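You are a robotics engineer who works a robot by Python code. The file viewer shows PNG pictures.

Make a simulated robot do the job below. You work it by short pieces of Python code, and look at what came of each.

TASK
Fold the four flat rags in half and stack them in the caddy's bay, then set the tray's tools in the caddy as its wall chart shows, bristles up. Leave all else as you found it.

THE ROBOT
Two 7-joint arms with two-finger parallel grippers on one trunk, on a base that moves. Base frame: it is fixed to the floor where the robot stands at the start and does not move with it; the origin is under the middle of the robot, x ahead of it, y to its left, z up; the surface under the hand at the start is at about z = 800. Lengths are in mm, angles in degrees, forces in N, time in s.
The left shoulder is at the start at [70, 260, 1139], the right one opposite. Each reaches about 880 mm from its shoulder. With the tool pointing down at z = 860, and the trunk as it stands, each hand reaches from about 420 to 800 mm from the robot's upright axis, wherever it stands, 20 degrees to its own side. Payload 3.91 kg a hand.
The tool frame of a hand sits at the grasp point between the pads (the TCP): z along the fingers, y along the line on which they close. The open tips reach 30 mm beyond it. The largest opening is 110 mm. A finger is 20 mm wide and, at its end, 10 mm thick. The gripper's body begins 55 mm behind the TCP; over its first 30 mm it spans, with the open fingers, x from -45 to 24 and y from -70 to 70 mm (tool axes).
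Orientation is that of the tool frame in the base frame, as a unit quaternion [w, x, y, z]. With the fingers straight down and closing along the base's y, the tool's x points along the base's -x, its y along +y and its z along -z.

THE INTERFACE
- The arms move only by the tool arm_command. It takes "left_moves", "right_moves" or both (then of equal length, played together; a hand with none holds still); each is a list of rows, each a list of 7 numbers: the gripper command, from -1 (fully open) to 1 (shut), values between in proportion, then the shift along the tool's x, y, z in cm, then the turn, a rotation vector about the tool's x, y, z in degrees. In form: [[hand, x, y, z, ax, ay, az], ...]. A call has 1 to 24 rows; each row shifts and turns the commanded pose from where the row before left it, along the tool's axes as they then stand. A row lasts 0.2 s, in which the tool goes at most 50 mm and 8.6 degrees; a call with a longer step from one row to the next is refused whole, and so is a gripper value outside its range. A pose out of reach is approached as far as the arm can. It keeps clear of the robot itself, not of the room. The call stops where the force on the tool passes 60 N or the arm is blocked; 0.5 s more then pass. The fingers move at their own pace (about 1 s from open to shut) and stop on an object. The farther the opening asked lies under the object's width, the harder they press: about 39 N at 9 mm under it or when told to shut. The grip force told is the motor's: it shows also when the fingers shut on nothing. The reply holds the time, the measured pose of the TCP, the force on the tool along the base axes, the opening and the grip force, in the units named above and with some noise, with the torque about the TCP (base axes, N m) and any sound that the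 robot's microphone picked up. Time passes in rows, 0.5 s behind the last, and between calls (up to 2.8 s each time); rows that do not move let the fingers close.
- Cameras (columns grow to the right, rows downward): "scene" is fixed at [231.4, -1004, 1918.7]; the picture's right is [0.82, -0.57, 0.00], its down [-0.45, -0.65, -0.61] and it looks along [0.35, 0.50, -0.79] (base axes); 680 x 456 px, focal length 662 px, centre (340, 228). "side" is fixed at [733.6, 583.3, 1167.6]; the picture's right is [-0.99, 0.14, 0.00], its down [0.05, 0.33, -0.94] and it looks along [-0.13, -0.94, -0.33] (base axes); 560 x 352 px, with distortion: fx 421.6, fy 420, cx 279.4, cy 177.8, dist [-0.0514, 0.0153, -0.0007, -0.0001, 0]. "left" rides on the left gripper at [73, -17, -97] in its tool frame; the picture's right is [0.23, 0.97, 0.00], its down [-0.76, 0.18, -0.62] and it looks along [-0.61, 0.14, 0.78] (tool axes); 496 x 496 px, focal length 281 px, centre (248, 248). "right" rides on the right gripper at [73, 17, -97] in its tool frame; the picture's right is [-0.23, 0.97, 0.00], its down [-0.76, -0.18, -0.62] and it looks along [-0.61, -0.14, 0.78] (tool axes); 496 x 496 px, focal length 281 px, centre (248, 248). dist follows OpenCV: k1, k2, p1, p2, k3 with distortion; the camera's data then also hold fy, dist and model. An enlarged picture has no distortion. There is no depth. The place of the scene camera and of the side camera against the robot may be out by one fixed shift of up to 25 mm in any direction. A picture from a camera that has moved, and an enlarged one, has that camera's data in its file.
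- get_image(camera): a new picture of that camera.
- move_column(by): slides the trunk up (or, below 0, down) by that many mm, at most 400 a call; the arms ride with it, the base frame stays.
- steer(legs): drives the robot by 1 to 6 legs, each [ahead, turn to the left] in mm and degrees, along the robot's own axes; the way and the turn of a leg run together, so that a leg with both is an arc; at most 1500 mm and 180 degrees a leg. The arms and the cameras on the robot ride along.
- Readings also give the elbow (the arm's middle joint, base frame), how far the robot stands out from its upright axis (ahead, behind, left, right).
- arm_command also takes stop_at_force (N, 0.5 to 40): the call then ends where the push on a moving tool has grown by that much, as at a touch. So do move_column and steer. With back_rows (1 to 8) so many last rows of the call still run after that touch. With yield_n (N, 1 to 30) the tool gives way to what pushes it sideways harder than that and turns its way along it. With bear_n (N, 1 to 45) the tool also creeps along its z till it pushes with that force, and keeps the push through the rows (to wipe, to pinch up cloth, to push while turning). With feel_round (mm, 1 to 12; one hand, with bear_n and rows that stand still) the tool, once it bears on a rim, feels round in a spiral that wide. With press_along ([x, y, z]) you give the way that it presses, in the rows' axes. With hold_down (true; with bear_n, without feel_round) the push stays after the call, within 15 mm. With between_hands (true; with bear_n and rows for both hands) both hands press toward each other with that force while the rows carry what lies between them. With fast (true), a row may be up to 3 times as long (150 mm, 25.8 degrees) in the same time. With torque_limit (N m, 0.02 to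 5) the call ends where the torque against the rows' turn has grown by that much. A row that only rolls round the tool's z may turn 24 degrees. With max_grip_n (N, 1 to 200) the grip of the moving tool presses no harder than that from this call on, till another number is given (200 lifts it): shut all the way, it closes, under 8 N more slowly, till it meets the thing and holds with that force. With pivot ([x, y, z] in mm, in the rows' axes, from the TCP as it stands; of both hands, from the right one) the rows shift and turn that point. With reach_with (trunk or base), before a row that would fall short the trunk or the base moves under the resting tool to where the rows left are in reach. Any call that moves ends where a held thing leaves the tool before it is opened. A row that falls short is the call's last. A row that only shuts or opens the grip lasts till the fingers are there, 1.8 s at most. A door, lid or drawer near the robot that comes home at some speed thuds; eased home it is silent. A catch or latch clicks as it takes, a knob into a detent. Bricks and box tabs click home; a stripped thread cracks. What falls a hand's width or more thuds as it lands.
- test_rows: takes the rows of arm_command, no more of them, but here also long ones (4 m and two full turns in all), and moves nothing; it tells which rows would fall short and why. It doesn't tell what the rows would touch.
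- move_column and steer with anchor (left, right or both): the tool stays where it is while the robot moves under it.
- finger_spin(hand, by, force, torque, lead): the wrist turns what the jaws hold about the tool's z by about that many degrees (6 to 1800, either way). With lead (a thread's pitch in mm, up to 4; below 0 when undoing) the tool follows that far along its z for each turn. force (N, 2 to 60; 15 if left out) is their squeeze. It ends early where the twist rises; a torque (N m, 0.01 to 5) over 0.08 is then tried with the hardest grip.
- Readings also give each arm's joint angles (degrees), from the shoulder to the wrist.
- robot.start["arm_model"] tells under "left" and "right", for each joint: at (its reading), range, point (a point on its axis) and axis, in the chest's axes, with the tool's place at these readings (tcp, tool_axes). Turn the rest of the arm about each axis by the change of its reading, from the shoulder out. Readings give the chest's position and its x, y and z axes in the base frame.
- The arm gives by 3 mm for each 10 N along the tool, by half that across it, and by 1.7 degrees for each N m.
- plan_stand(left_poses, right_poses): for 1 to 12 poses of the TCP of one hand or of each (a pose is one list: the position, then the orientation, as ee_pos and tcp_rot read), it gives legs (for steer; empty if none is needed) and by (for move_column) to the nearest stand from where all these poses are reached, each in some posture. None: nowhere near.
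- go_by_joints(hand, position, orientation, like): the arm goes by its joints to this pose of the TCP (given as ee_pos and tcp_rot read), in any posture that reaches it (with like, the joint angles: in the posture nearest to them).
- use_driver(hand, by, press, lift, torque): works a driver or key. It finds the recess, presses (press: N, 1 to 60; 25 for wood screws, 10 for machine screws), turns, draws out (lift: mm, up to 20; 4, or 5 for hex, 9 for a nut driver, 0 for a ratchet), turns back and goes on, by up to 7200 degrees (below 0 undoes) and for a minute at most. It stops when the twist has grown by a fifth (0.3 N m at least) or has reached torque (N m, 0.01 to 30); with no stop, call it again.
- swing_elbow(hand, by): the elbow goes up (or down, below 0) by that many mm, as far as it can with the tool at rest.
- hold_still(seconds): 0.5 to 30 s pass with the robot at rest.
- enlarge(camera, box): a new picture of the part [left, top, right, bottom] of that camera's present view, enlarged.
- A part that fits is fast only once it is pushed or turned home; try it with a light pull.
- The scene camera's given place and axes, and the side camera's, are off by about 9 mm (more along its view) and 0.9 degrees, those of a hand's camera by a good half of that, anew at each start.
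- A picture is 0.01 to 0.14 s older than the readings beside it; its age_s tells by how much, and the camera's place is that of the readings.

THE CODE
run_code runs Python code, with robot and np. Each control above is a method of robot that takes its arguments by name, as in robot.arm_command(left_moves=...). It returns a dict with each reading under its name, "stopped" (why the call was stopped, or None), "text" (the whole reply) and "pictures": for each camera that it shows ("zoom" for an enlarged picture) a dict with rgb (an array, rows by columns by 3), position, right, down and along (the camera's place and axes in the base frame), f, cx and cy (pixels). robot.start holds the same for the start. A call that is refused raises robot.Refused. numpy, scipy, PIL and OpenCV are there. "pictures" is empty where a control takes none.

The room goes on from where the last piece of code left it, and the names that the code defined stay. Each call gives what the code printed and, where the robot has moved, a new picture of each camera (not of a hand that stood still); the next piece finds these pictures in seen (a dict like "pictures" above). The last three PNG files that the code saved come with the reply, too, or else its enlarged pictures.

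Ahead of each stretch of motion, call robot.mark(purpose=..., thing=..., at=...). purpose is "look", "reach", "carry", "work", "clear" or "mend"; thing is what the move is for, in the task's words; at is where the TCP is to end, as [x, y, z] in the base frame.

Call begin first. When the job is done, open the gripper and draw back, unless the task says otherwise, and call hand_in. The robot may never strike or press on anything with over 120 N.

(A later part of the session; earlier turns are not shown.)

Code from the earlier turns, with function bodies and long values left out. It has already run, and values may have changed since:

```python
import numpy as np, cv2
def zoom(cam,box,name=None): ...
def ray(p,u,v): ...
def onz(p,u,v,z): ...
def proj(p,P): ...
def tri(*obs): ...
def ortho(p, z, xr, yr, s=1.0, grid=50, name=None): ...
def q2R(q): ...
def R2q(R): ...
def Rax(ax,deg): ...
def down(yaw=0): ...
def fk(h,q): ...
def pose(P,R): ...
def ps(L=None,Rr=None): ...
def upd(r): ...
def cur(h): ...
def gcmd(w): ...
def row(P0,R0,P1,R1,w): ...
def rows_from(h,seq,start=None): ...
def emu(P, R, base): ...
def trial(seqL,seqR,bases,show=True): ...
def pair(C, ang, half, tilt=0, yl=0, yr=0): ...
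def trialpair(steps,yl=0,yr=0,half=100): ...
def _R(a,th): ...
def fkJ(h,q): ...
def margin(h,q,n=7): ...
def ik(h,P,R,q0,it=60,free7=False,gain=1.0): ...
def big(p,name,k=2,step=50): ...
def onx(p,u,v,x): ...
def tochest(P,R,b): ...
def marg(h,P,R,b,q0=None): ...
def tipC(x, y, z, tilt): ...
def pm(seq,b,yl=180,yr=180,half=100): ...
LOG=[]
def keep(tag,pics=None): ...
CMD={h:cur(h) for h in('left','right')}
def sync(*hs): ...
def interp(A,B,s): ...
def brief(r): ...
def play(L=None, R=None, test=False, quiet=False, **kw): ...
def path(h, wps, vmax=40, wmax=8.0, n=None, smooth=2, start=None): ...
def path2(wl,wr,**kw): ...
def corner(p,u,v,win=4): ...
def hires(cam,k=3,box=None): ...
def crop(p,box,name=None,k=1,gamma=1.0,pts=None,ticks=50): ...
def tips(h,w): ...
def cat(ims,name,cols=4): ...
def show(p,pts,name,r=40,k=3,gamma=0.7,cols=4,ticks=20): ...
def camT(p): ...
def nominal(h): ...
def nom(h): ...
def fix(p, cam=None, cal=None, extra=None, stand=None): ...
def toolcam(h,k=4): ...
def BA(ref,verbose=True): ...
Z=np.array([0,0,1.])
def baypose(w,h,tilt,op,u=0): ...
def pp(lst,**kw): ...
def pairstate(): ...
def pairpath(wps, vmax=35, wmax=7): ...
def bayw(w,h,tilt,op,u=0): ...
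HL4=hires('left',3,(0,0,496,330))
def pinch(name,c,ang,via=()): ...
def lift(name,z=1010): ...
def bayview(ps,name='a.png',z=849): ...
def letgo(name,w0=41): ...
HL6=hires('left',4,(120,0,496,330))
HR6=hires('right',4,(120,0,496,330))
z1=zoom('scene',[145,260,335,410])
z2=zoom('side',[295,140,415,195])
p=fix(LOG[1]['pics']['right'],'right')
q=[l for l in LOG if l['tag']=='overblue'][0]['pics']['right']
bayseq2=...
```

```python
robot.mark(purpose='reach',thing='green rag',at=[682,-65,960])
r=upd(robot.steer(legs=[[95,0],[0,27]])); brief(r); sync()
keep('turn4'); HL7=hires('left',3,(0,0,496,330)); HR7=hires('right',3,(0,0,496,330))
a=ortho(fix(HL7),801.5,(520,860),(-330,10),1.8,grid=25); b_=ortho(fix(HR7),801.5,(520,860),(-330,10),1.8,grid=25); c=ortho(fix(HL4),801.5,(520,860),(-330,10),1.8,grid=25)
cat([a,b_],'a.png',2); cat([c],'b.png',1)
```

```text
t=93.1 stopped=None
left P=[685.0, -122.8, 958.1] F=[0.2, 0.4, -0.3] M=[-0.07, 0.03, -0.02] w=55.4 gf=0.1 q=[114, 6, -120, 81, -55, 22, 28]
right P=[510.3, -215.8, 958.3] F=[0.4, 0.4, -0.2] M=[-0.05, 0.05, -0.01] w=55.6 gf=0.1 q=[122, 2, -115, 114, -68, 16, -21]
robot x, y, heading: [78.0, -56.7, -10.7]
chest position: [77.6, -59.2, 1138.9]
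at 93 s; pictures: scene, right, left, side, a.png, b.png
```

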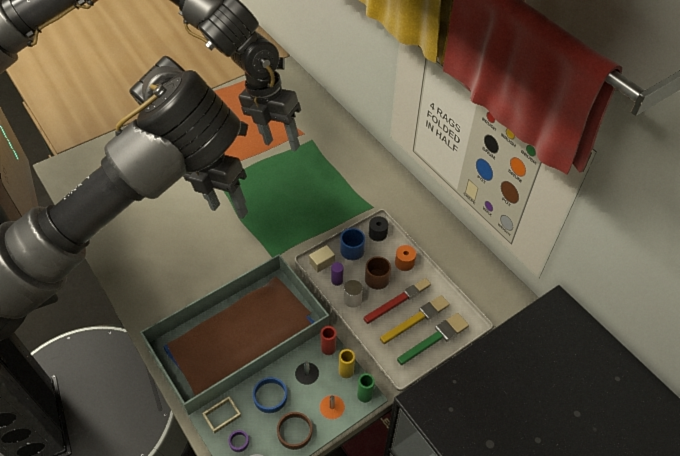

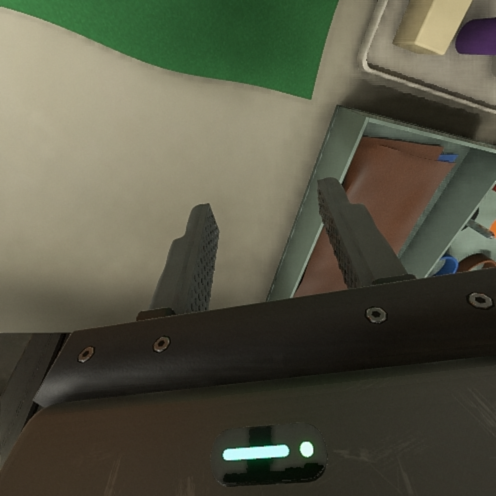

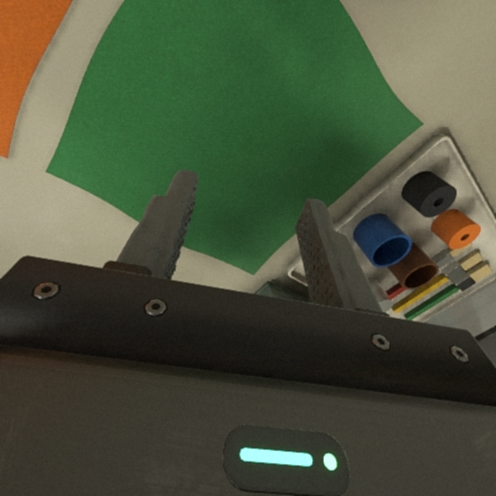

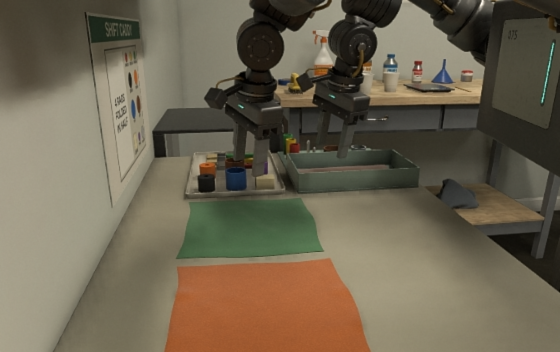

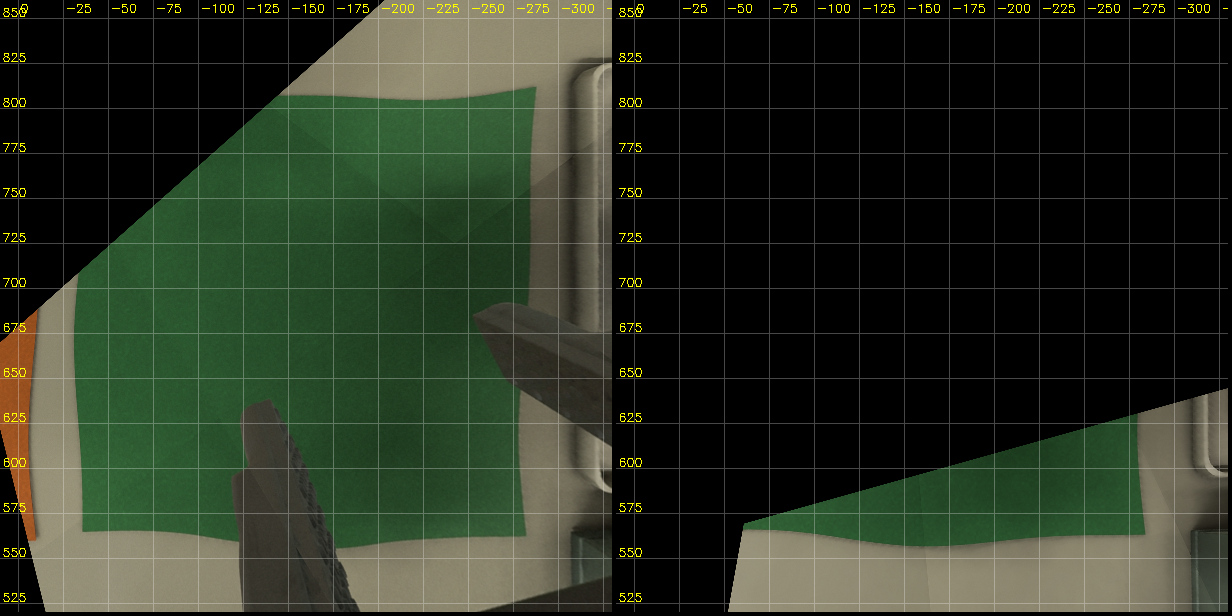

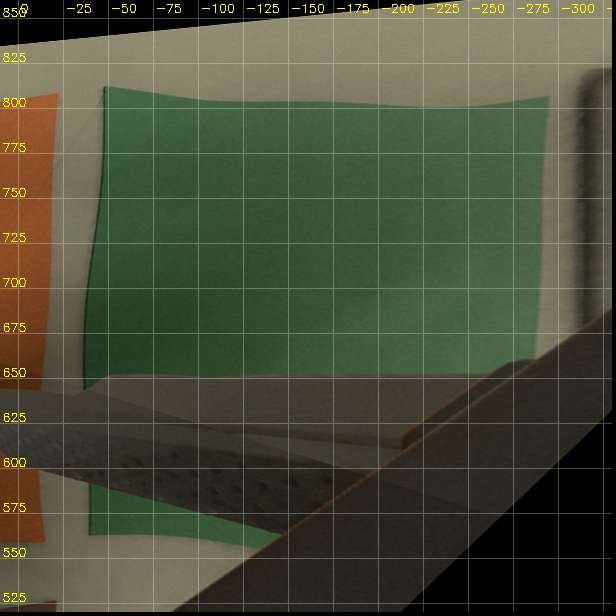

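```python
def press(name,c,ang,via=()):
    global M0
    l,r_=pair([c[0],c[1],832],ang,100,0,180,180)
    L,R=pairpath(list(via)+[[c[0],c[1],885,ang,0,100,56],[c[0],c[1],836.5,ang,0,100,56]])
    t=play(L,R,test=True)
    if 'every row' not in t['text']: return t
    robot.mark(purpose='reach',thing=name,at=[float(v) for v in l[0]])
    r=play(L,R)
    if r['stopped']: return r
    M0={h:np.array(r[h+'_moment']) for h in('left','right')}
    robot.mark(purpose='work',thing=name,at=[float(v) for v in l[0]])
    r=play([CMD['left']+(56,)]*5,[CMD['right']+(56,)]*5,bear_n=8)
    for h in('left','right'):
        R_=cur(h)[1]; print(h,'tool moment',np.round(R_.T@np.array(r[h+'_moment']),2),'free',np.round(R_.T@M0[h],2),'tip height diff',round(66*R_[2,1],2))
    return r
r=press('green rag',(686.2,-159.5),89.0,via=[[660,-160,935,70,4,100,56]])
```

```text
TEST 12 every row is in reach
t=96.0 stopped=None
left P=[687.8, -59.4, 836.3] F=[0.4, 0.5, 0.0] M=[-0.08, 0.05, -0.01] w=55.4 gf=0.0 q=[99, 7, -118, 73, -66, 16, 77]
right P=[684.5, -258.6, 836.7] F=[-0.2, -0.1, -0.1] M=[0.01, -0.02, 0.0] w=55.6 gf=0.1 q=[101, -2, -130, 60, -58, 28, -122]
left joints allow a turn about the tool's z of: [260.0, -100.0]
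right joints allow a turn about the tool's z of: [310.0, -60.0]
robot x, y, heading: [77.9, -56.7, -10.7]
chest position: [77.5, -57.8, 1138.1]
t=97.2 stopped=None
left P=[688.0, -59.4, 831.3] F=[1.0, 0.5, 7.9] M=[0.06, 0.12, -0.02] w=55.4 gf=0.0 q=[98, 7, -119, 72, -66, 16, 76]
right P=[684.0, -259.3, 831.8] F=[-0.1, 0.3, 8.4] M=[-0.1, -0.01, 0.01] w=55.6 gf=0.0 q=[100, -3, -130, 60, -58, 28, -122]
left_mean force: [0.76, 0.37, 3.82]
right_mean force: [-0.05, -0.04, 4.23]
left joints allow a turn about the tool's z of: [260.0, -100.0]
right joints allow a turn about the tool's z of: [310.0, -60.0]
robot x, y, heading: [78.0, -56.7, -10.7]
chest position: [75.9, -57.7, 1138.3]
left tool moment [0.12 0.06 0.02] free [ 0.05 -0.08  0.01] tip height diff 0.1
right tool moment [-0.01 -0.1  -0.01] free [-0.02  0.01  0.  ] tip height diff 0.09
at 97 s; pictures: scene, right, left, side
```

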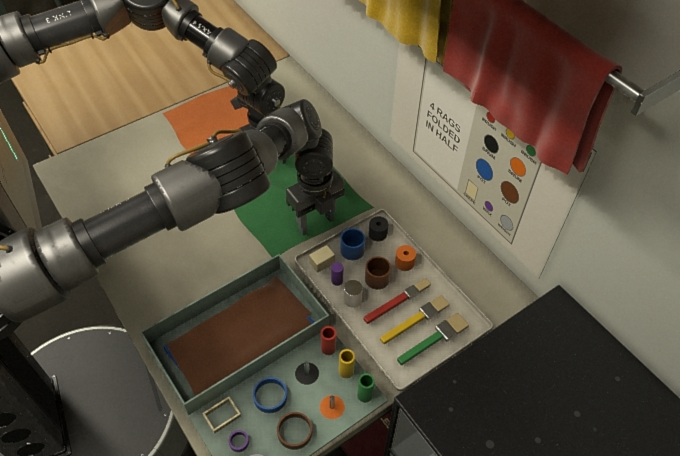

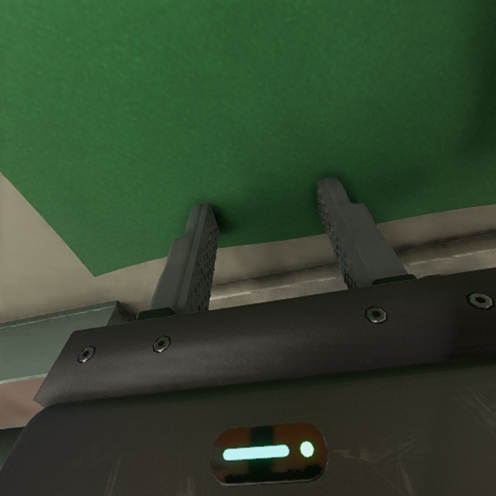

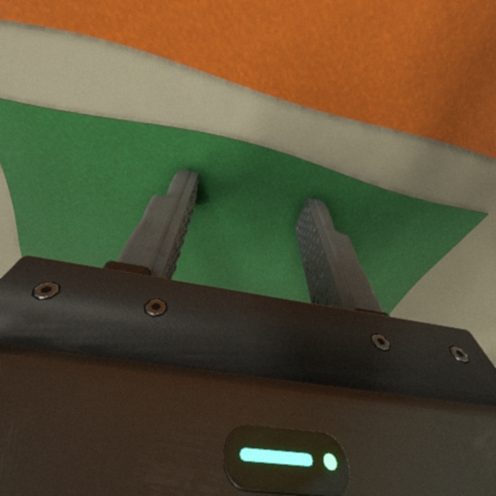

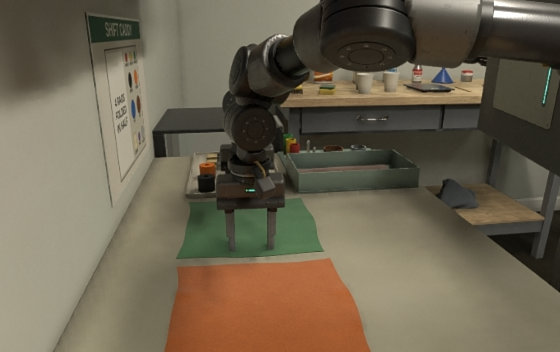

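```python
def close(dl=0.0,dr=0.0):
    ws=[56,50,44,38,32,26,20,14,0,0]
    Rl=CMD['left'][1]@Rax([1,0,0],dl); Rr=CMD['right'][1]@Rax([1,0,0],dr)
    return play([(CMD['left'][0],Rl,w) for w in ws],[(CMD['right'][0],Rr,w) for w in ws],bear_n=8)
r=close(0.2,0)
z2=zoom('left',[150,110,370,260]); z3=zoom('right',[150,40,370,260])
cat([(255*(z['rgb']/255.)**.6).astype(np.uint8) for z in(z2,z3)],'a.png',2)
```

```text
t=105.6 stopped=None
left P=[687.4, -59.8, 831.3] F=[-0.5, -0.5, 8.3] M=[-0.01, 0.08, 0.02] w=4.6 gf=5.1 q=[98, 7, -118, 72, -66, 16, 76]
right P=[683.8, -258.9, 831.7] F=[0.5, 0.3, 7.8] M=[-0.13, 0.0, 0.0] w=2.3 gf=39.3 q=[100, -3, -130, 60, -58, 28, -122]
left_mean force: [-0.18, -0.27, 7.93]
right_mean force: [0.19, 0.25, 7.92]
left joints allow a turn about the tool's z of: [260.0, -100.0]
right joints allow a turn about the tool's z of: [310.0, -60.0]
robot x, y, heading: [77.9, -56.7, -10.7]
chest position: [75.8, -57.9, 1138.1]
at 106 s; pictures: scene, right, left, side, a.png
```

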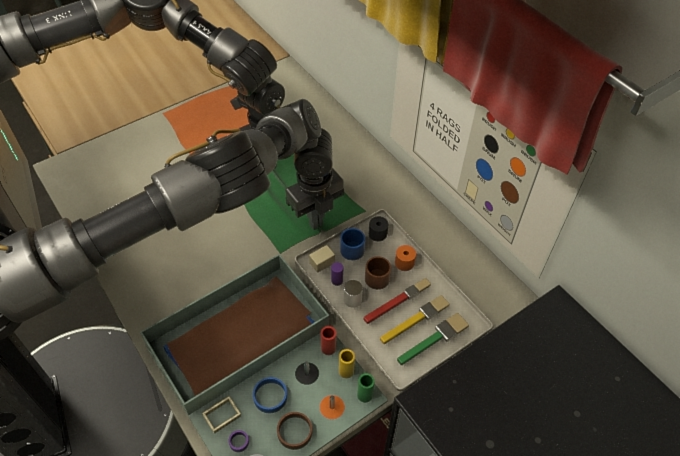

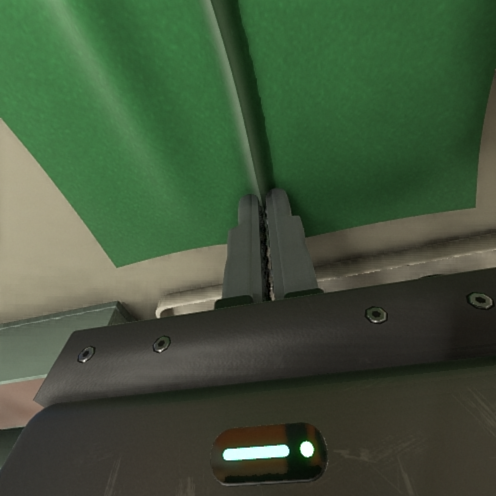

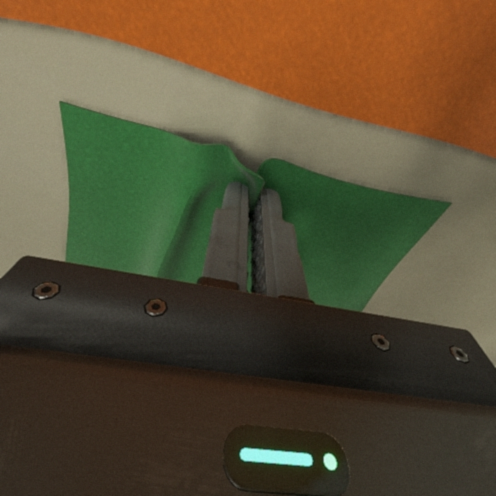

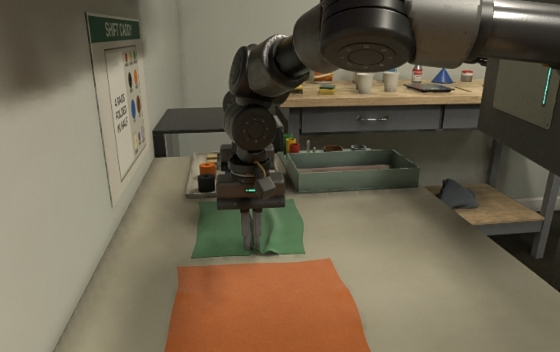

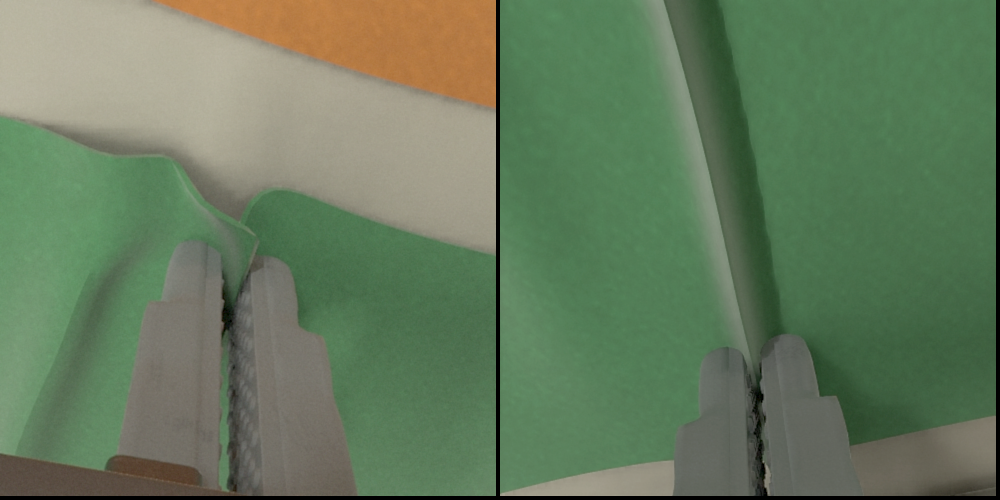

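```python
keep('pinched3'); a=hires('left',4,(0,0,496,330)); b_=hires('right',4,(0,0,496,330))
for nm,p,pts in(('L',a,[(61,101),(451,203)]),('R',b_,[(117,267),(475,209)])):
    print(nm,[np.round(onz(fix(p),u*4,v*4,801.5)[:2],1) for u,v in pts])
cat([ortho(fix(a),801.5,(550,830),(-150,0),2.5,grid=25),ortho(fix(b_),801.5,(550,830),(-300,-150),2.5,grid=25)],'a.png',2)
z1=zoom('side',[205,215,295,265]); crop(z1,(0,0,560,352),'b.png',2,0.6,ticks=0)
crop(a,(650,480,1250,1000),'c.png',1.6,0.55);
```

```text
L [array([599.2, -30.7]), array([788.2, -37.9])]
R [array([ 584.4, -278.9]), array([ 795.6, -288.5])]
at 106 s; pictures: a.png, b.png, c.png
```

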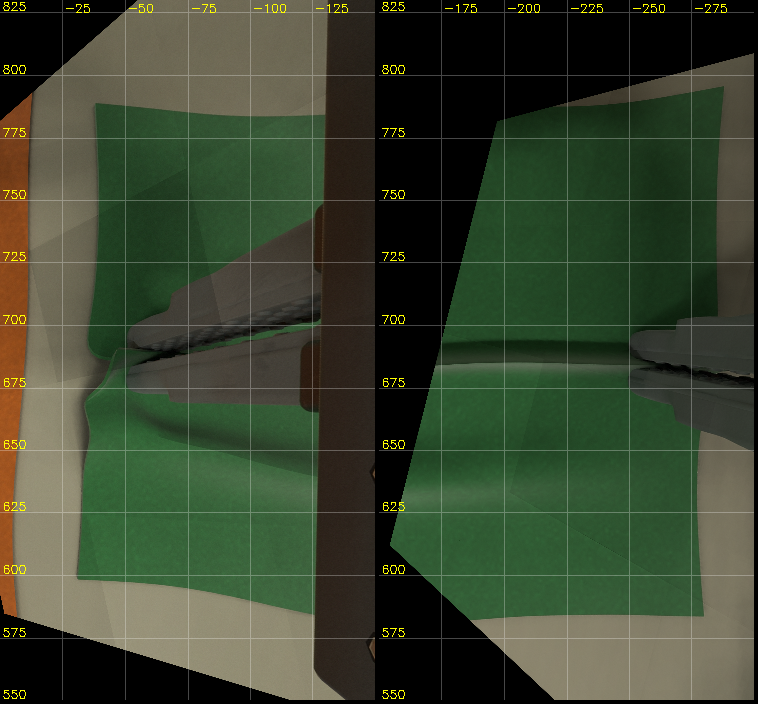

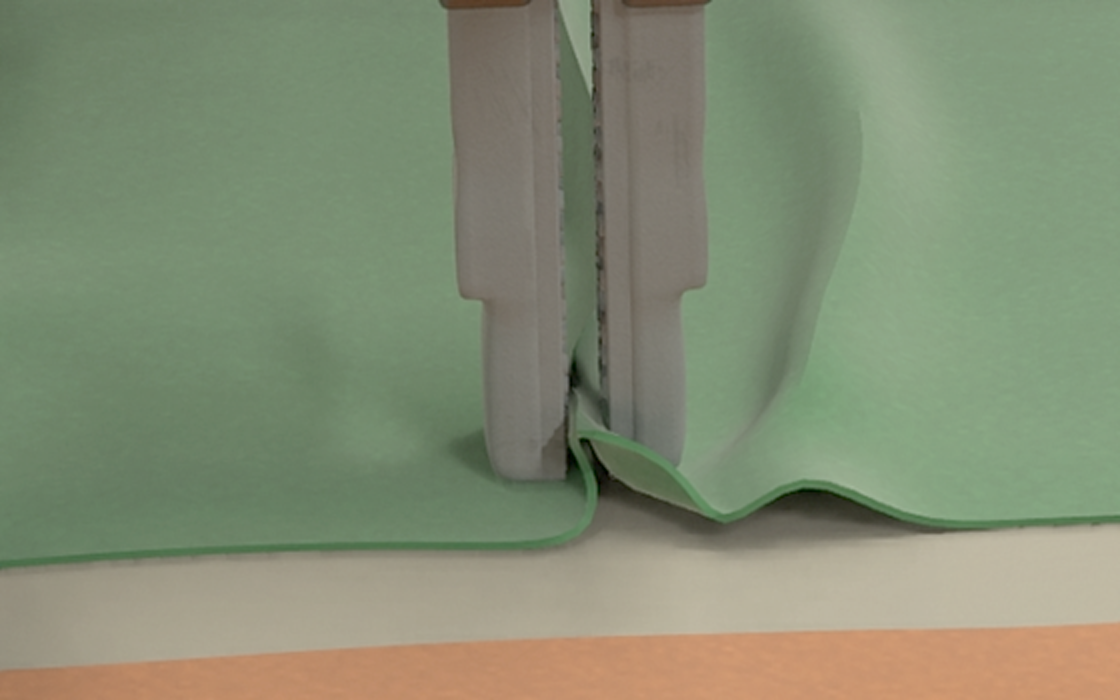

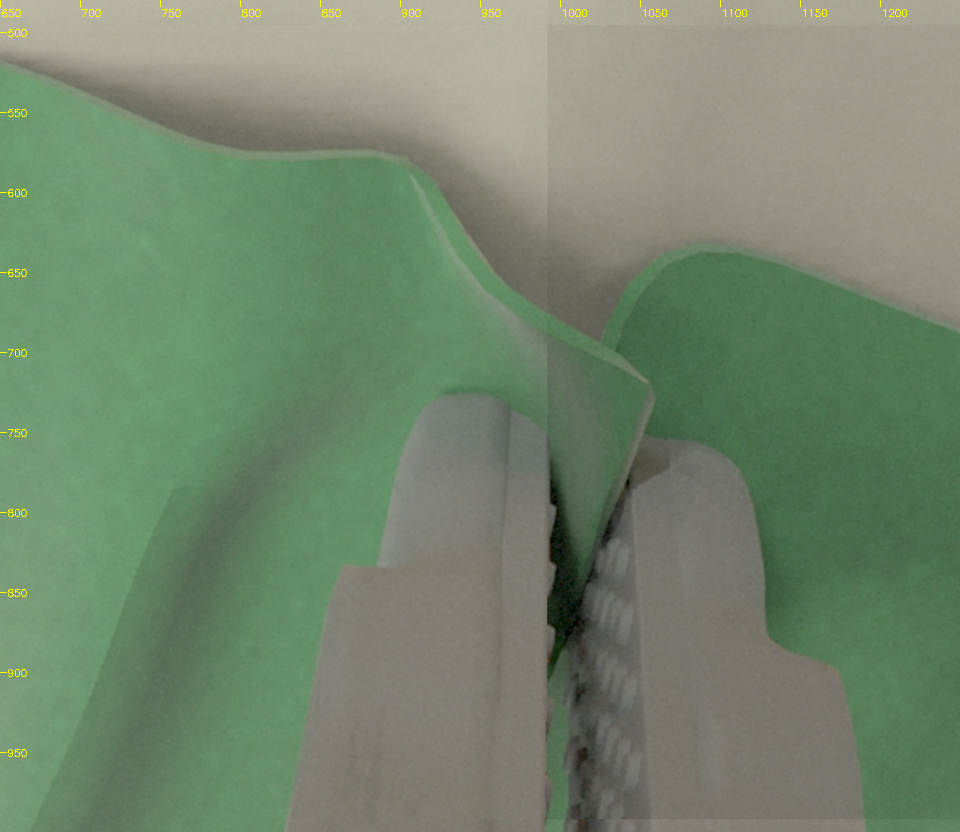

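```python
robot.mark(purpose='mend',thing='green rag',at=[float(v) for v in CMD['left'][0]])
r=play([CMD['left']+(w,) for w in (16,30,44)],None)
a=hires('left',4,(0,0,496,330)); b_=hires('right',4,(0,0,496,330))
cat([ortho(fix(a),801.5,(550,830),(-150,0),2.5,grid=25),ortho(fix(b_),801.5,(550,830),(-300,-150),2.5,grid=25)],'a.png',2)
z1=zoom('side',[205,215,295,265]); crop(z1,(0,0,560,352),'b.png',2,0.6,ticks=0);
```

```text
t=112.5 stopped=None
left P=[687.7, -60.3, 831.5] F=[-0.2, 0.6, 1.5] M=[-0.03, 0.06, 0.0] w=44.3 gf=0.1 q=[98, 7, -118, 72, -66, 16, 76]
right P=[683.9, -258.9, 831.7] F=[-0.4, -0.2, 7.7] M=[-0.13, 0.0, 0.0] w=2.3 gf=38.7 q=[100, -3, -130, 60, -58, 28, -122]
left_mean force: [0.14, 0.65, 1.27]
right_mean force: [-0.56, 0.01, 8.22]
left joints allow a turn about the tool's z of: [260.0, -100.0]
robot x, y, heading: [77.9, -56.7, -10.7]
chest position: [76.4, -57.7, 1138.1]
at 113 s; pictures: scene, left, side, a.png, b.png
```

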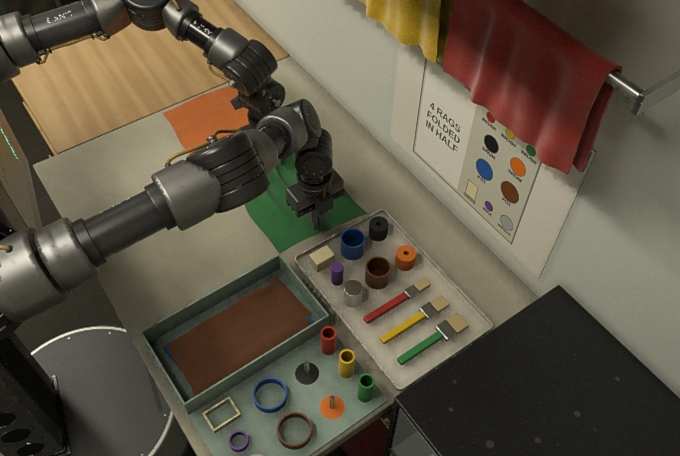

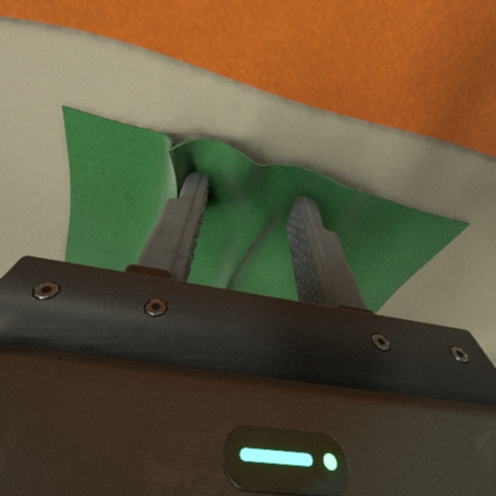

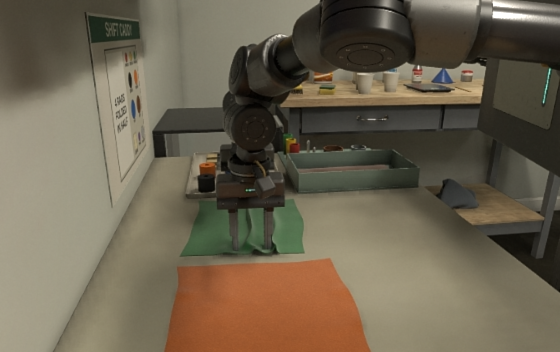

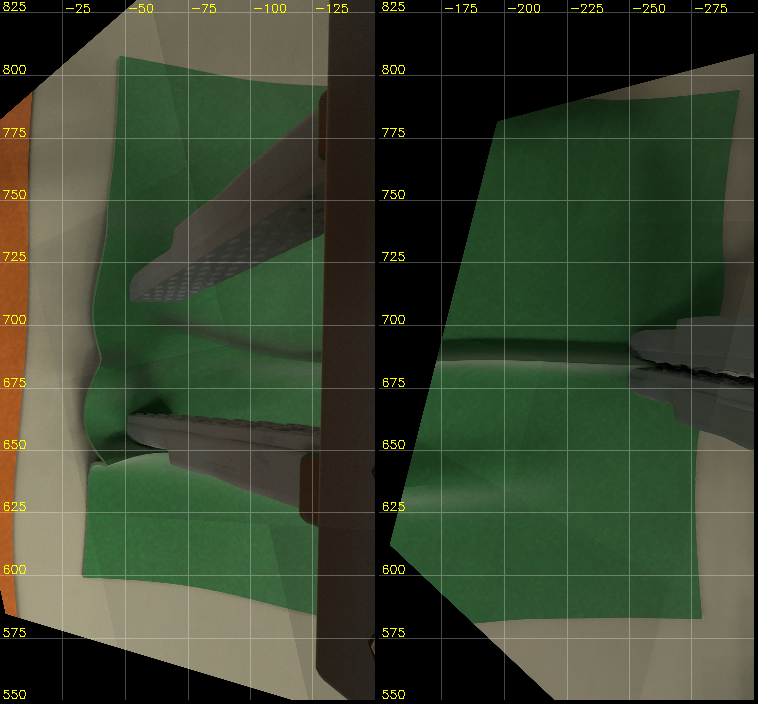

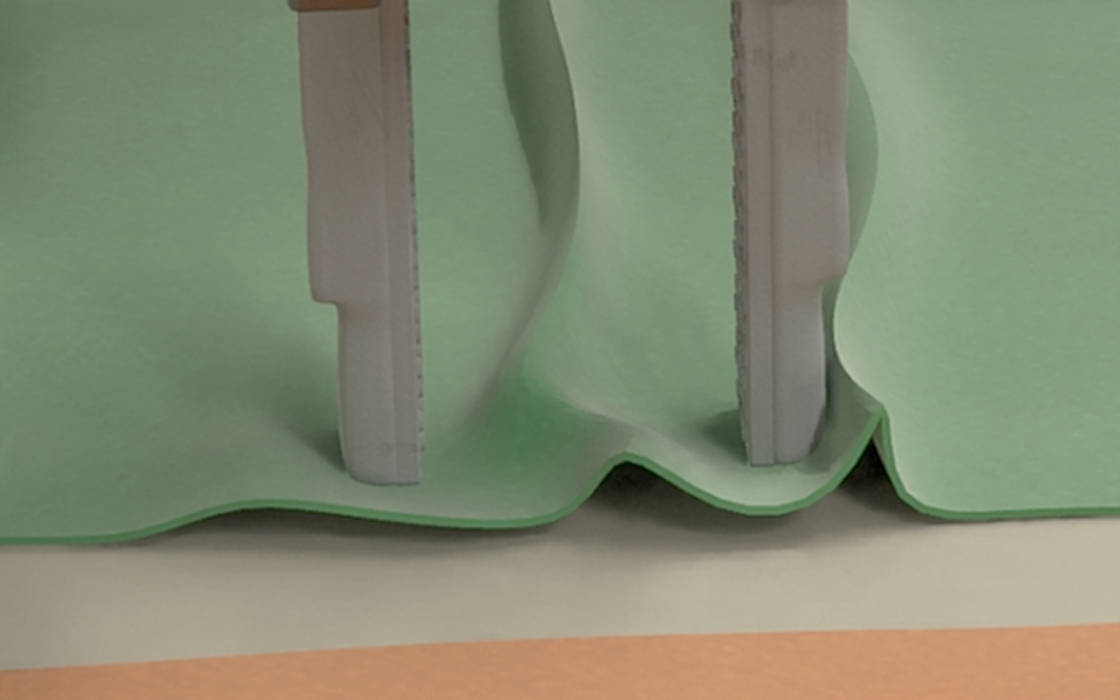

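```python
sync('left')
r=play([CMD['left']+(w,) for w in (44,44,44,38,32,26,20,14,0,0)],None,bear_n=7)
a=hires('left',4,(0,0,496,330)); b_=hires('right',4,(0,0,496,330))
cat([ortho(fix(a),801.5,(550,830),(-150,0),2.5,grid=25),ortho(fix(b_),801.5,(550,830),(-300,-150),2.5,grid=25)],'a.png',2)
z1=zoom('side',[205,215,295,265]); crop(z1,(0,0,560,352),'b.png',2,0.6,ticks=0);
```

```text
t=117.9 stopped=None
left P=[688.1, -61.2, 831.3] F=[-0.4, -0.7, 8.0] M=[-0.08, 0.07, 0.04] w=2.3 gf=38.9 q=[98, 6, -118, 72, -66, 16, 76]
right P=[683.8, -258.9, 831.7] F=[0.5, 0.3, 6.8] M=[-0.08, -0.01, 0.01] w=2.3 gf=38.5 q=[100, -3, -130, 60, -58, 28, -122]
left_mean force: [0.57, -0.39, 6.66]
right_mean force: [0.24, 0.24, 7.71]
left joints allow a turn about the tool's z of: [260.0, -100.0]
robot x, y, heading: [77.9, -56.7, -10.7]
chest position: [76.0, -57.9, 1138.1]
at 118 s; pictures: scene, left, side, a.png, b.png
```

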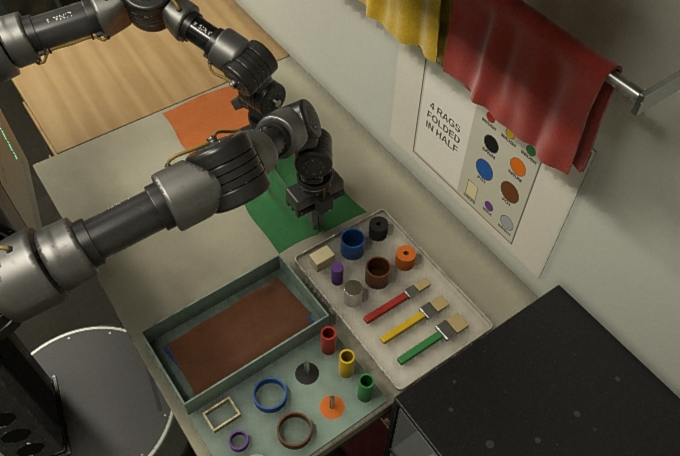

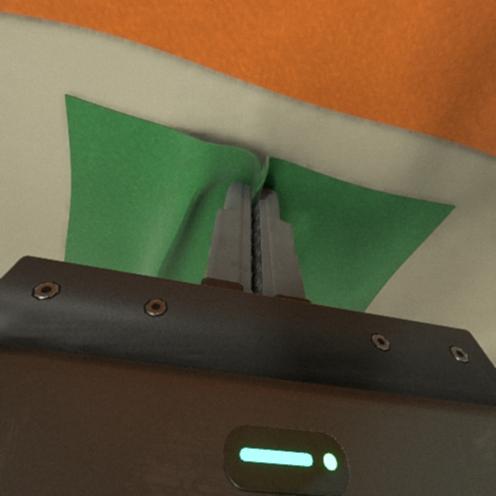

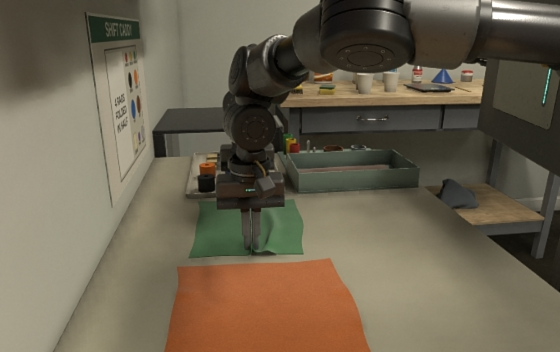

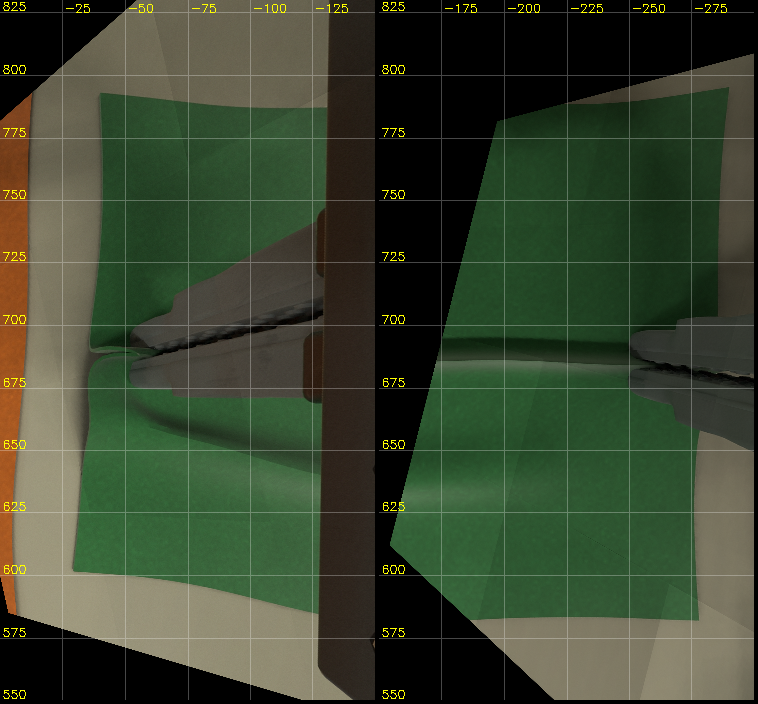

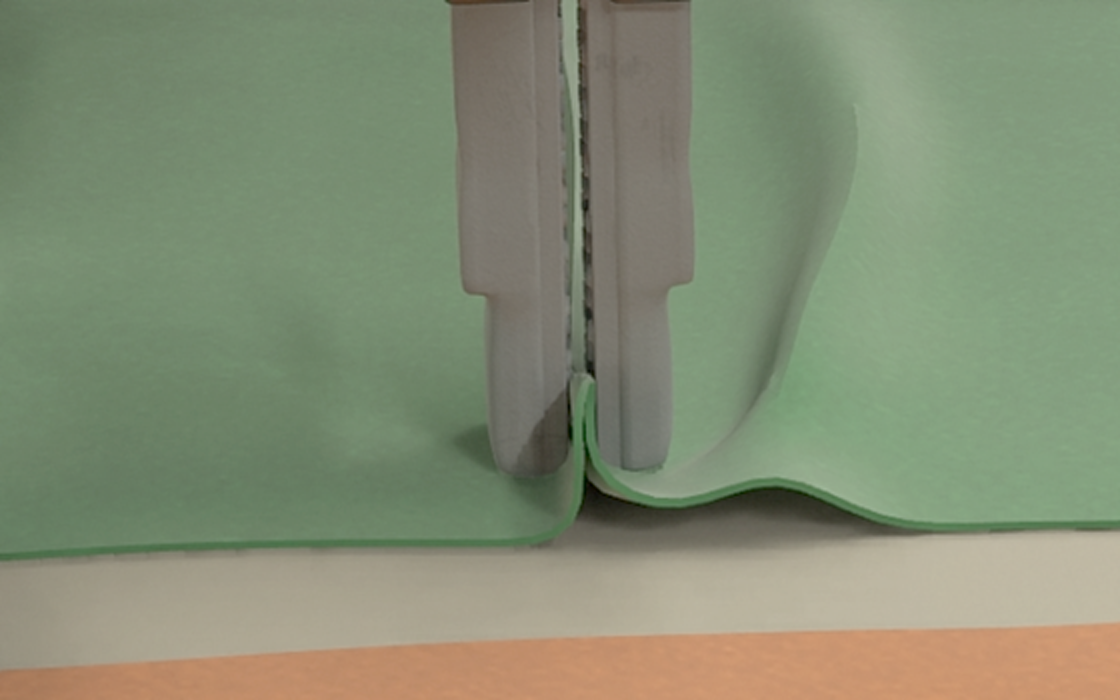

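```python
sync()
robot.mark(purpose='work',thing='green rag',at=[688,-61,870])
L,R=path2([(CMD['left'][0]+Z*40,CMD['left'][1],0)],[(CMD['right'][0]+Z*40,CMD['right'][1],0)],vmax=18)
r=play(L,R); sync()
a=hires('left',4,(0,0,496,330)); b_=hires('right',4,(0,0,496,330))
cat([ortho(fix(a),801.5,(550,830),(-150,0),2.5,grid=25),ortho(fix(b_),801.5,(550,830),(-300,-150),2.5,grid=25)],'a.png',2)
z1=zoom('side',[190,190,310,265]); crop(z1,(0,0,560,352),'b.png',2,0.6,ticks=0);
```

```text
t=119.1 stopped=None
left P=[688.0, -60.5, 868.0] F=[0.0, -0.2, -0.2] M=[-0.06, 0.02, 0.0] w=2.3 gf=38.9 q=[102, 7, -116, 74, -69, 18, 77]
right P=[684.1, -258.9, 867.9] F=[0.0, 0.3, 0.2] M=[0.04, 0.04, 0.01] w=2.3 gf=39.2 q=[103, -2, -126, 61, -63, 28, -124]
left joints allow a turn about the tool's z of: [260.0, -100.0]
right joints allow a turn about the tool's z of: [310.0, -60.0]
robot x, y, heading: [77.9, -56.7, -10.7]
chest position: [77.2, -58.0, 1137.9]
at 119 s; pictures: scene, right, left, side, a.png, b.png
```

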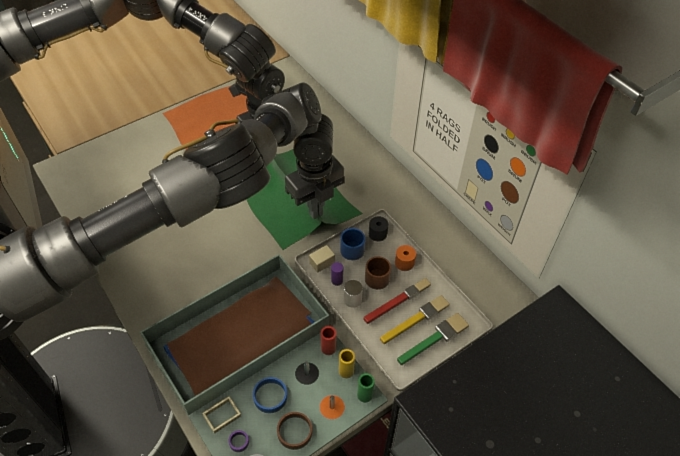

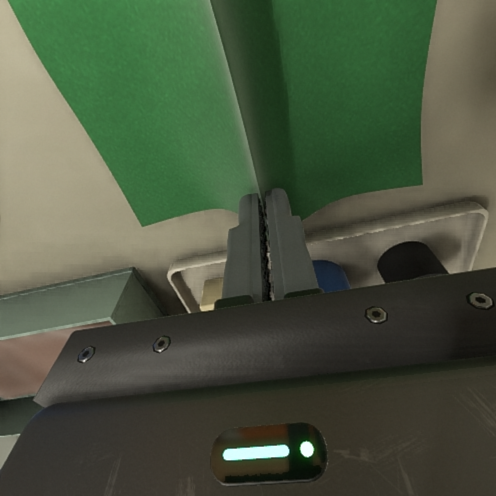

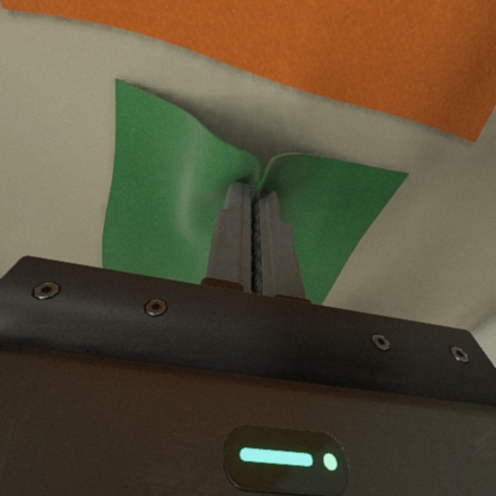

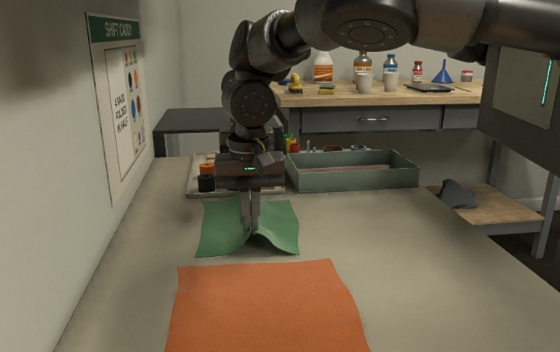

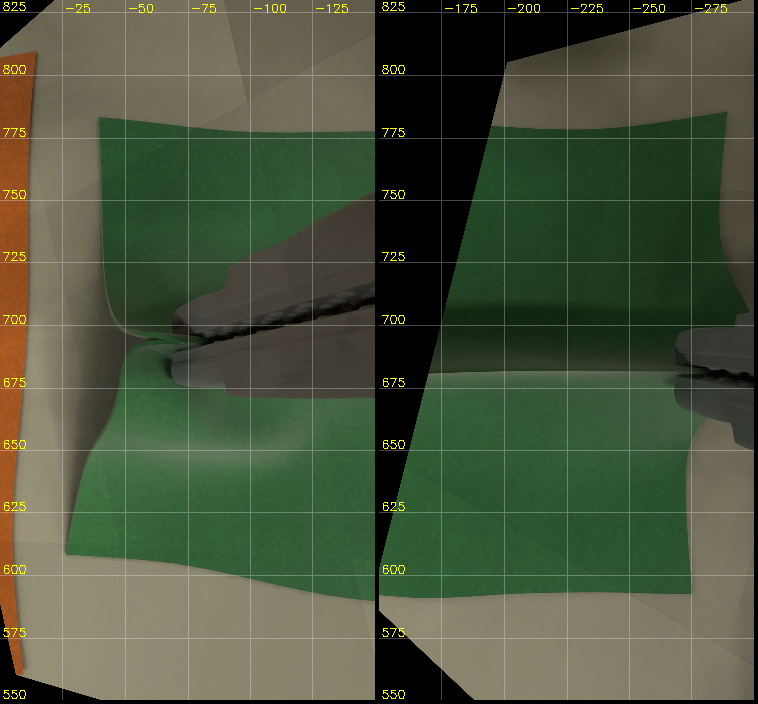

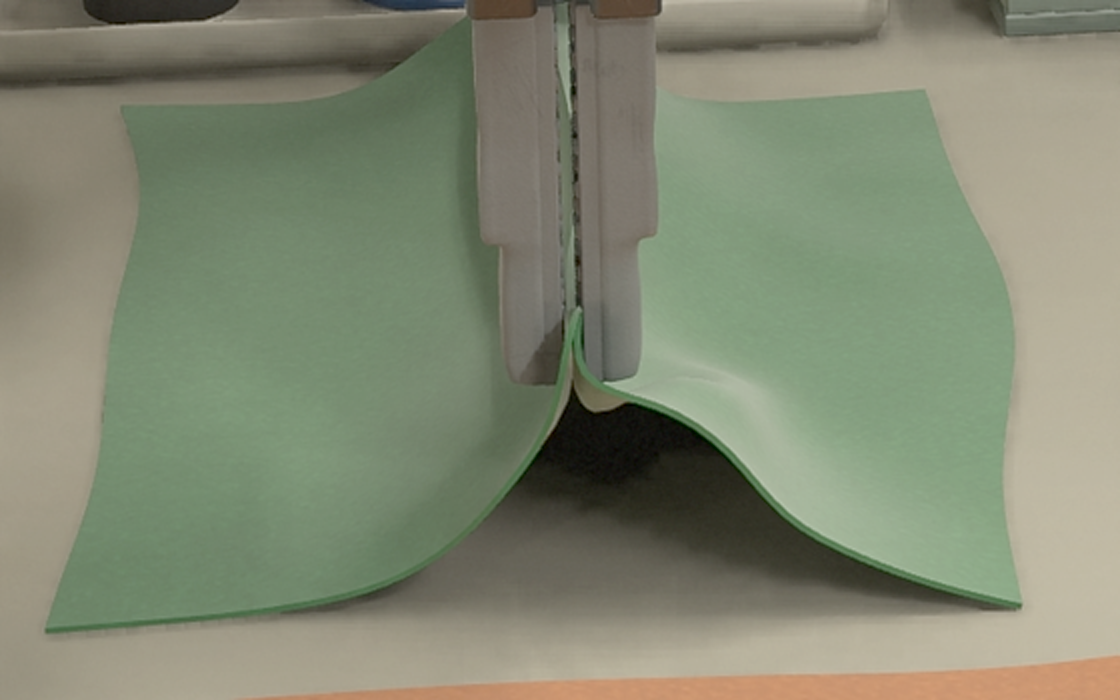

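```python
r=lift('green rag',1012)
robot.mark(purpose='carry',thing='green rag',at=[628,-320,1012])
r=upd(robot.steer(legs=[[0,-25.5]])); brief(r); sync()
keep('turn5'); HL8=hires('left',3,(0,0,496,330)); HR8=hires('right',3,(0,0,496,330))
bayview([HL8,HR8],'a.png')
z1=zoom('side',[190,90,350,190]); z2=zoom('left',[190,85,320,215])
cat([(255*(z['rgb']/255.)**.6).astype(np.uint8) for z in(z1,z2)],'b.png',2)
```

```text
t=121.2 stopped=None
left P=[689.4, -60.9, 1011.9] F=[0.1, -0.5, -0.1] M=[-0.04, 0.02, 0.0] w=2.3 gf=38.9 q=[119, 5, -121, 73, -71, 36, 76]
right P=[684.2, -259.4, 1011.9] F=[0.3, 0.4, -0.1] M=[0.05, 0.05, 0.01] w=2.3 gf=38.8 q=[117, -4, -127, 58, -72, 43, -130]
left joints allow a turn about the tool's z of: [260.0, -100.0]
right joints allow a turn about the tool's z of: [310.0, -60.0]
robot x, y, heading: [77.9, -56.7, -10.7]
chest position: [77.6, -58.0, 1137.3]
t=123.3 stopped=None
left P=[632.2, -317.3, 1011.2] F=[0.0, -0.5, 0.2] M=[-0.04, 0.05, 0.03] w=2.3 gf=39.3 q=[119, 5, -121, 73, -71, 36, 75]
right P=[544.0, -495.4, 1011.4] F=[0.6, 0.9, -0.2] M=[0.0, 0.02, 0.04] w=2.3 gf=39.5 q=[117, -4, -127, 58, -72, 43, -130]
robot x, y, heading: [76.9, -61.0, -35.2]
chest position: [78.2, -57.3, 1137.3]
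at 124 s; pictures: scene, right, left, side, a.png, b.png
```

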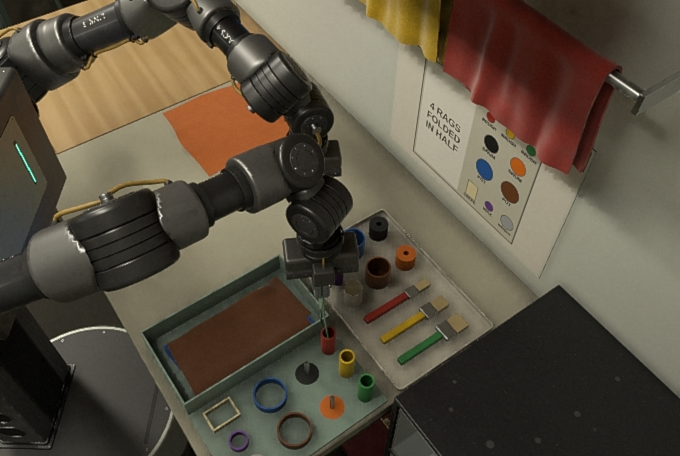

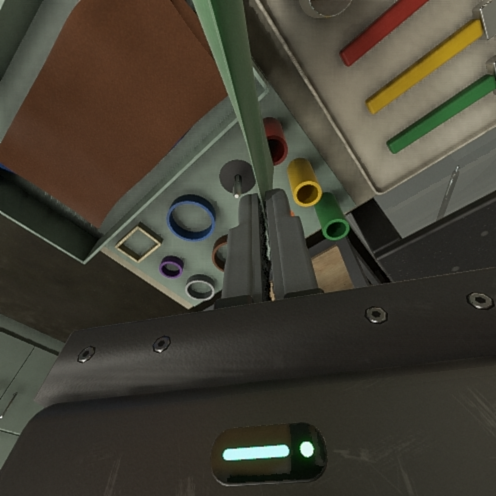

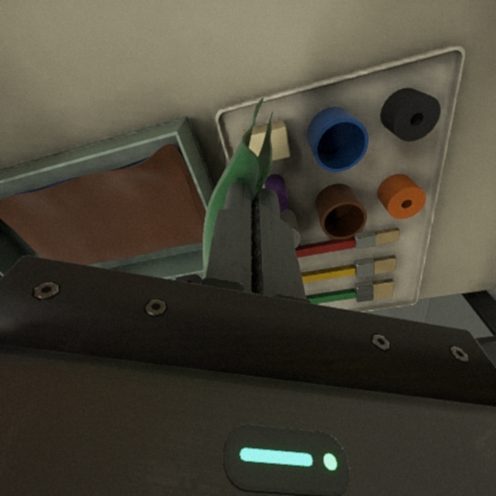

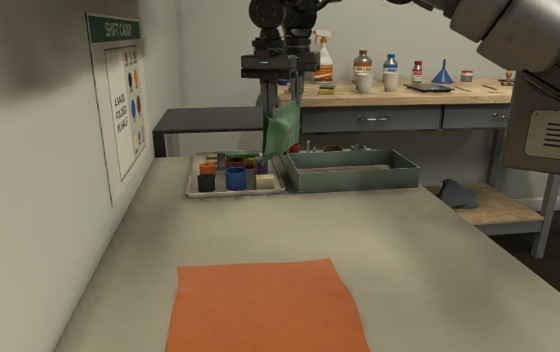

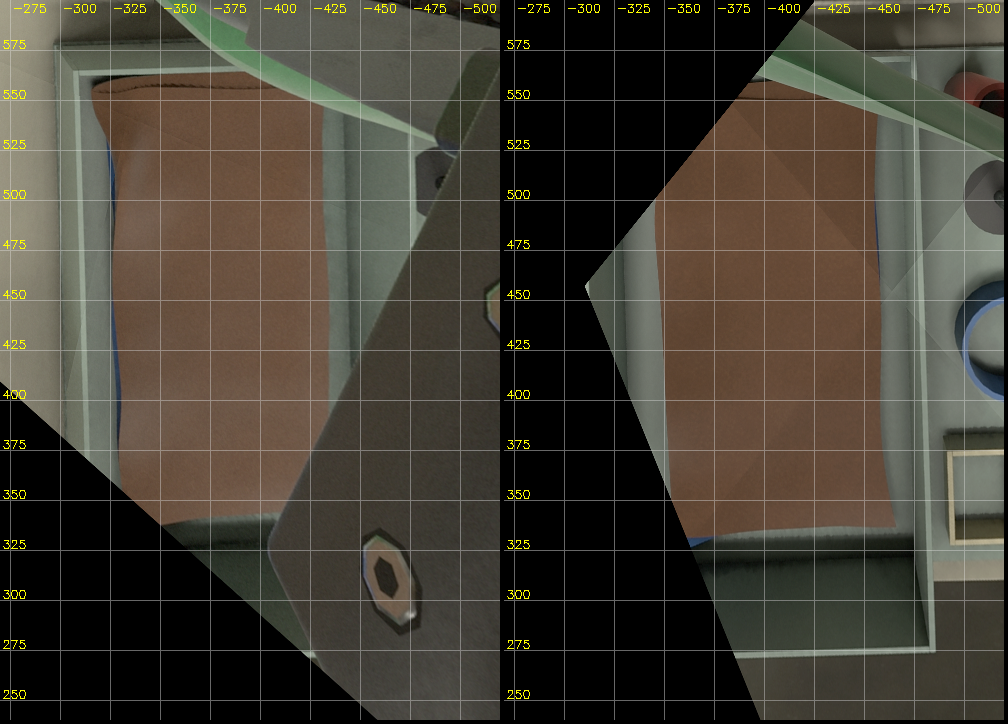

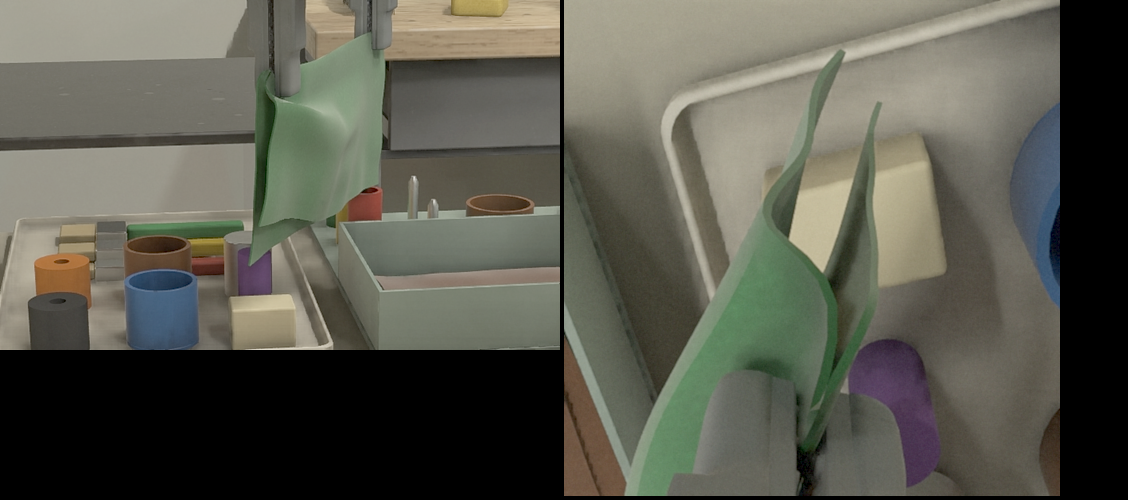

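```python
HALF=pairstate()[5]; print(pairstate())
BAY=dict(c=np.array([421,-396,813.]),ang=1.7)
A=[bayw(-97,168,26,0),bayw(-98,116,28,0)]
B=[bayw(-55,86,26,0),bayw(0,53,24,0),bayw(25,33,23,0),bayw(40,15,22,0)]
L,R=pairpath(A+B,vmax=26); r=play(L,R,test=True)
if 'every row' in r['text']:
    robot.mark(purpose='carry',thing='green rag',at=[float(v) for v in L[-1][0]])
    L,R=pairpath(A,vmax=26); r=play(L,R)
    z1=zoom('scene',[130,245,340,425]); z2=zoom('left',[130,40,370,280]); z3=zoom('right',[100,0,360,260])
    cat([(255*(z['rgb']/255.)**.6).astype(np.uint8) for z in(z2,z3,z1)],'a.png',2)
```

```text
[ 5.88100000e+02 -4.06350000e+02  1.01130000e+03  6.36541260e+01
 -7.17110089e-02  9.93716383e+01  0.00000000e+00]
TEST 21 every row is in reach
t=127.9 stopped=None
left P=[522.0, -477.1, 955.0] F=[-0.4, 0.1, 0.7] M=[0.03, 0.14, -0.01] w=2.3 gf=39.1 q=[112, -3, -119, 81, -39, 10, 39]
right P=[324.2, -483.1, 955.5] F=[1.8, 0.2, -0.1] M=[0.03, 0.08, -0.01] w=2.3 gf=39.2 q=[126, 7, -126, 130, -73, 5, -15]
left joints allow a turn about the tool's z of: [230.0, -160.0]
right joints allow a turn about the tool's z of: [180.0, -150.0]
robot x, y, heading: [76.9, -61.0, -35.2]
chest position: [77.4, -58.1, 1137.3]
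at 129 s; pictures: scene, right, left, side, a.png
```

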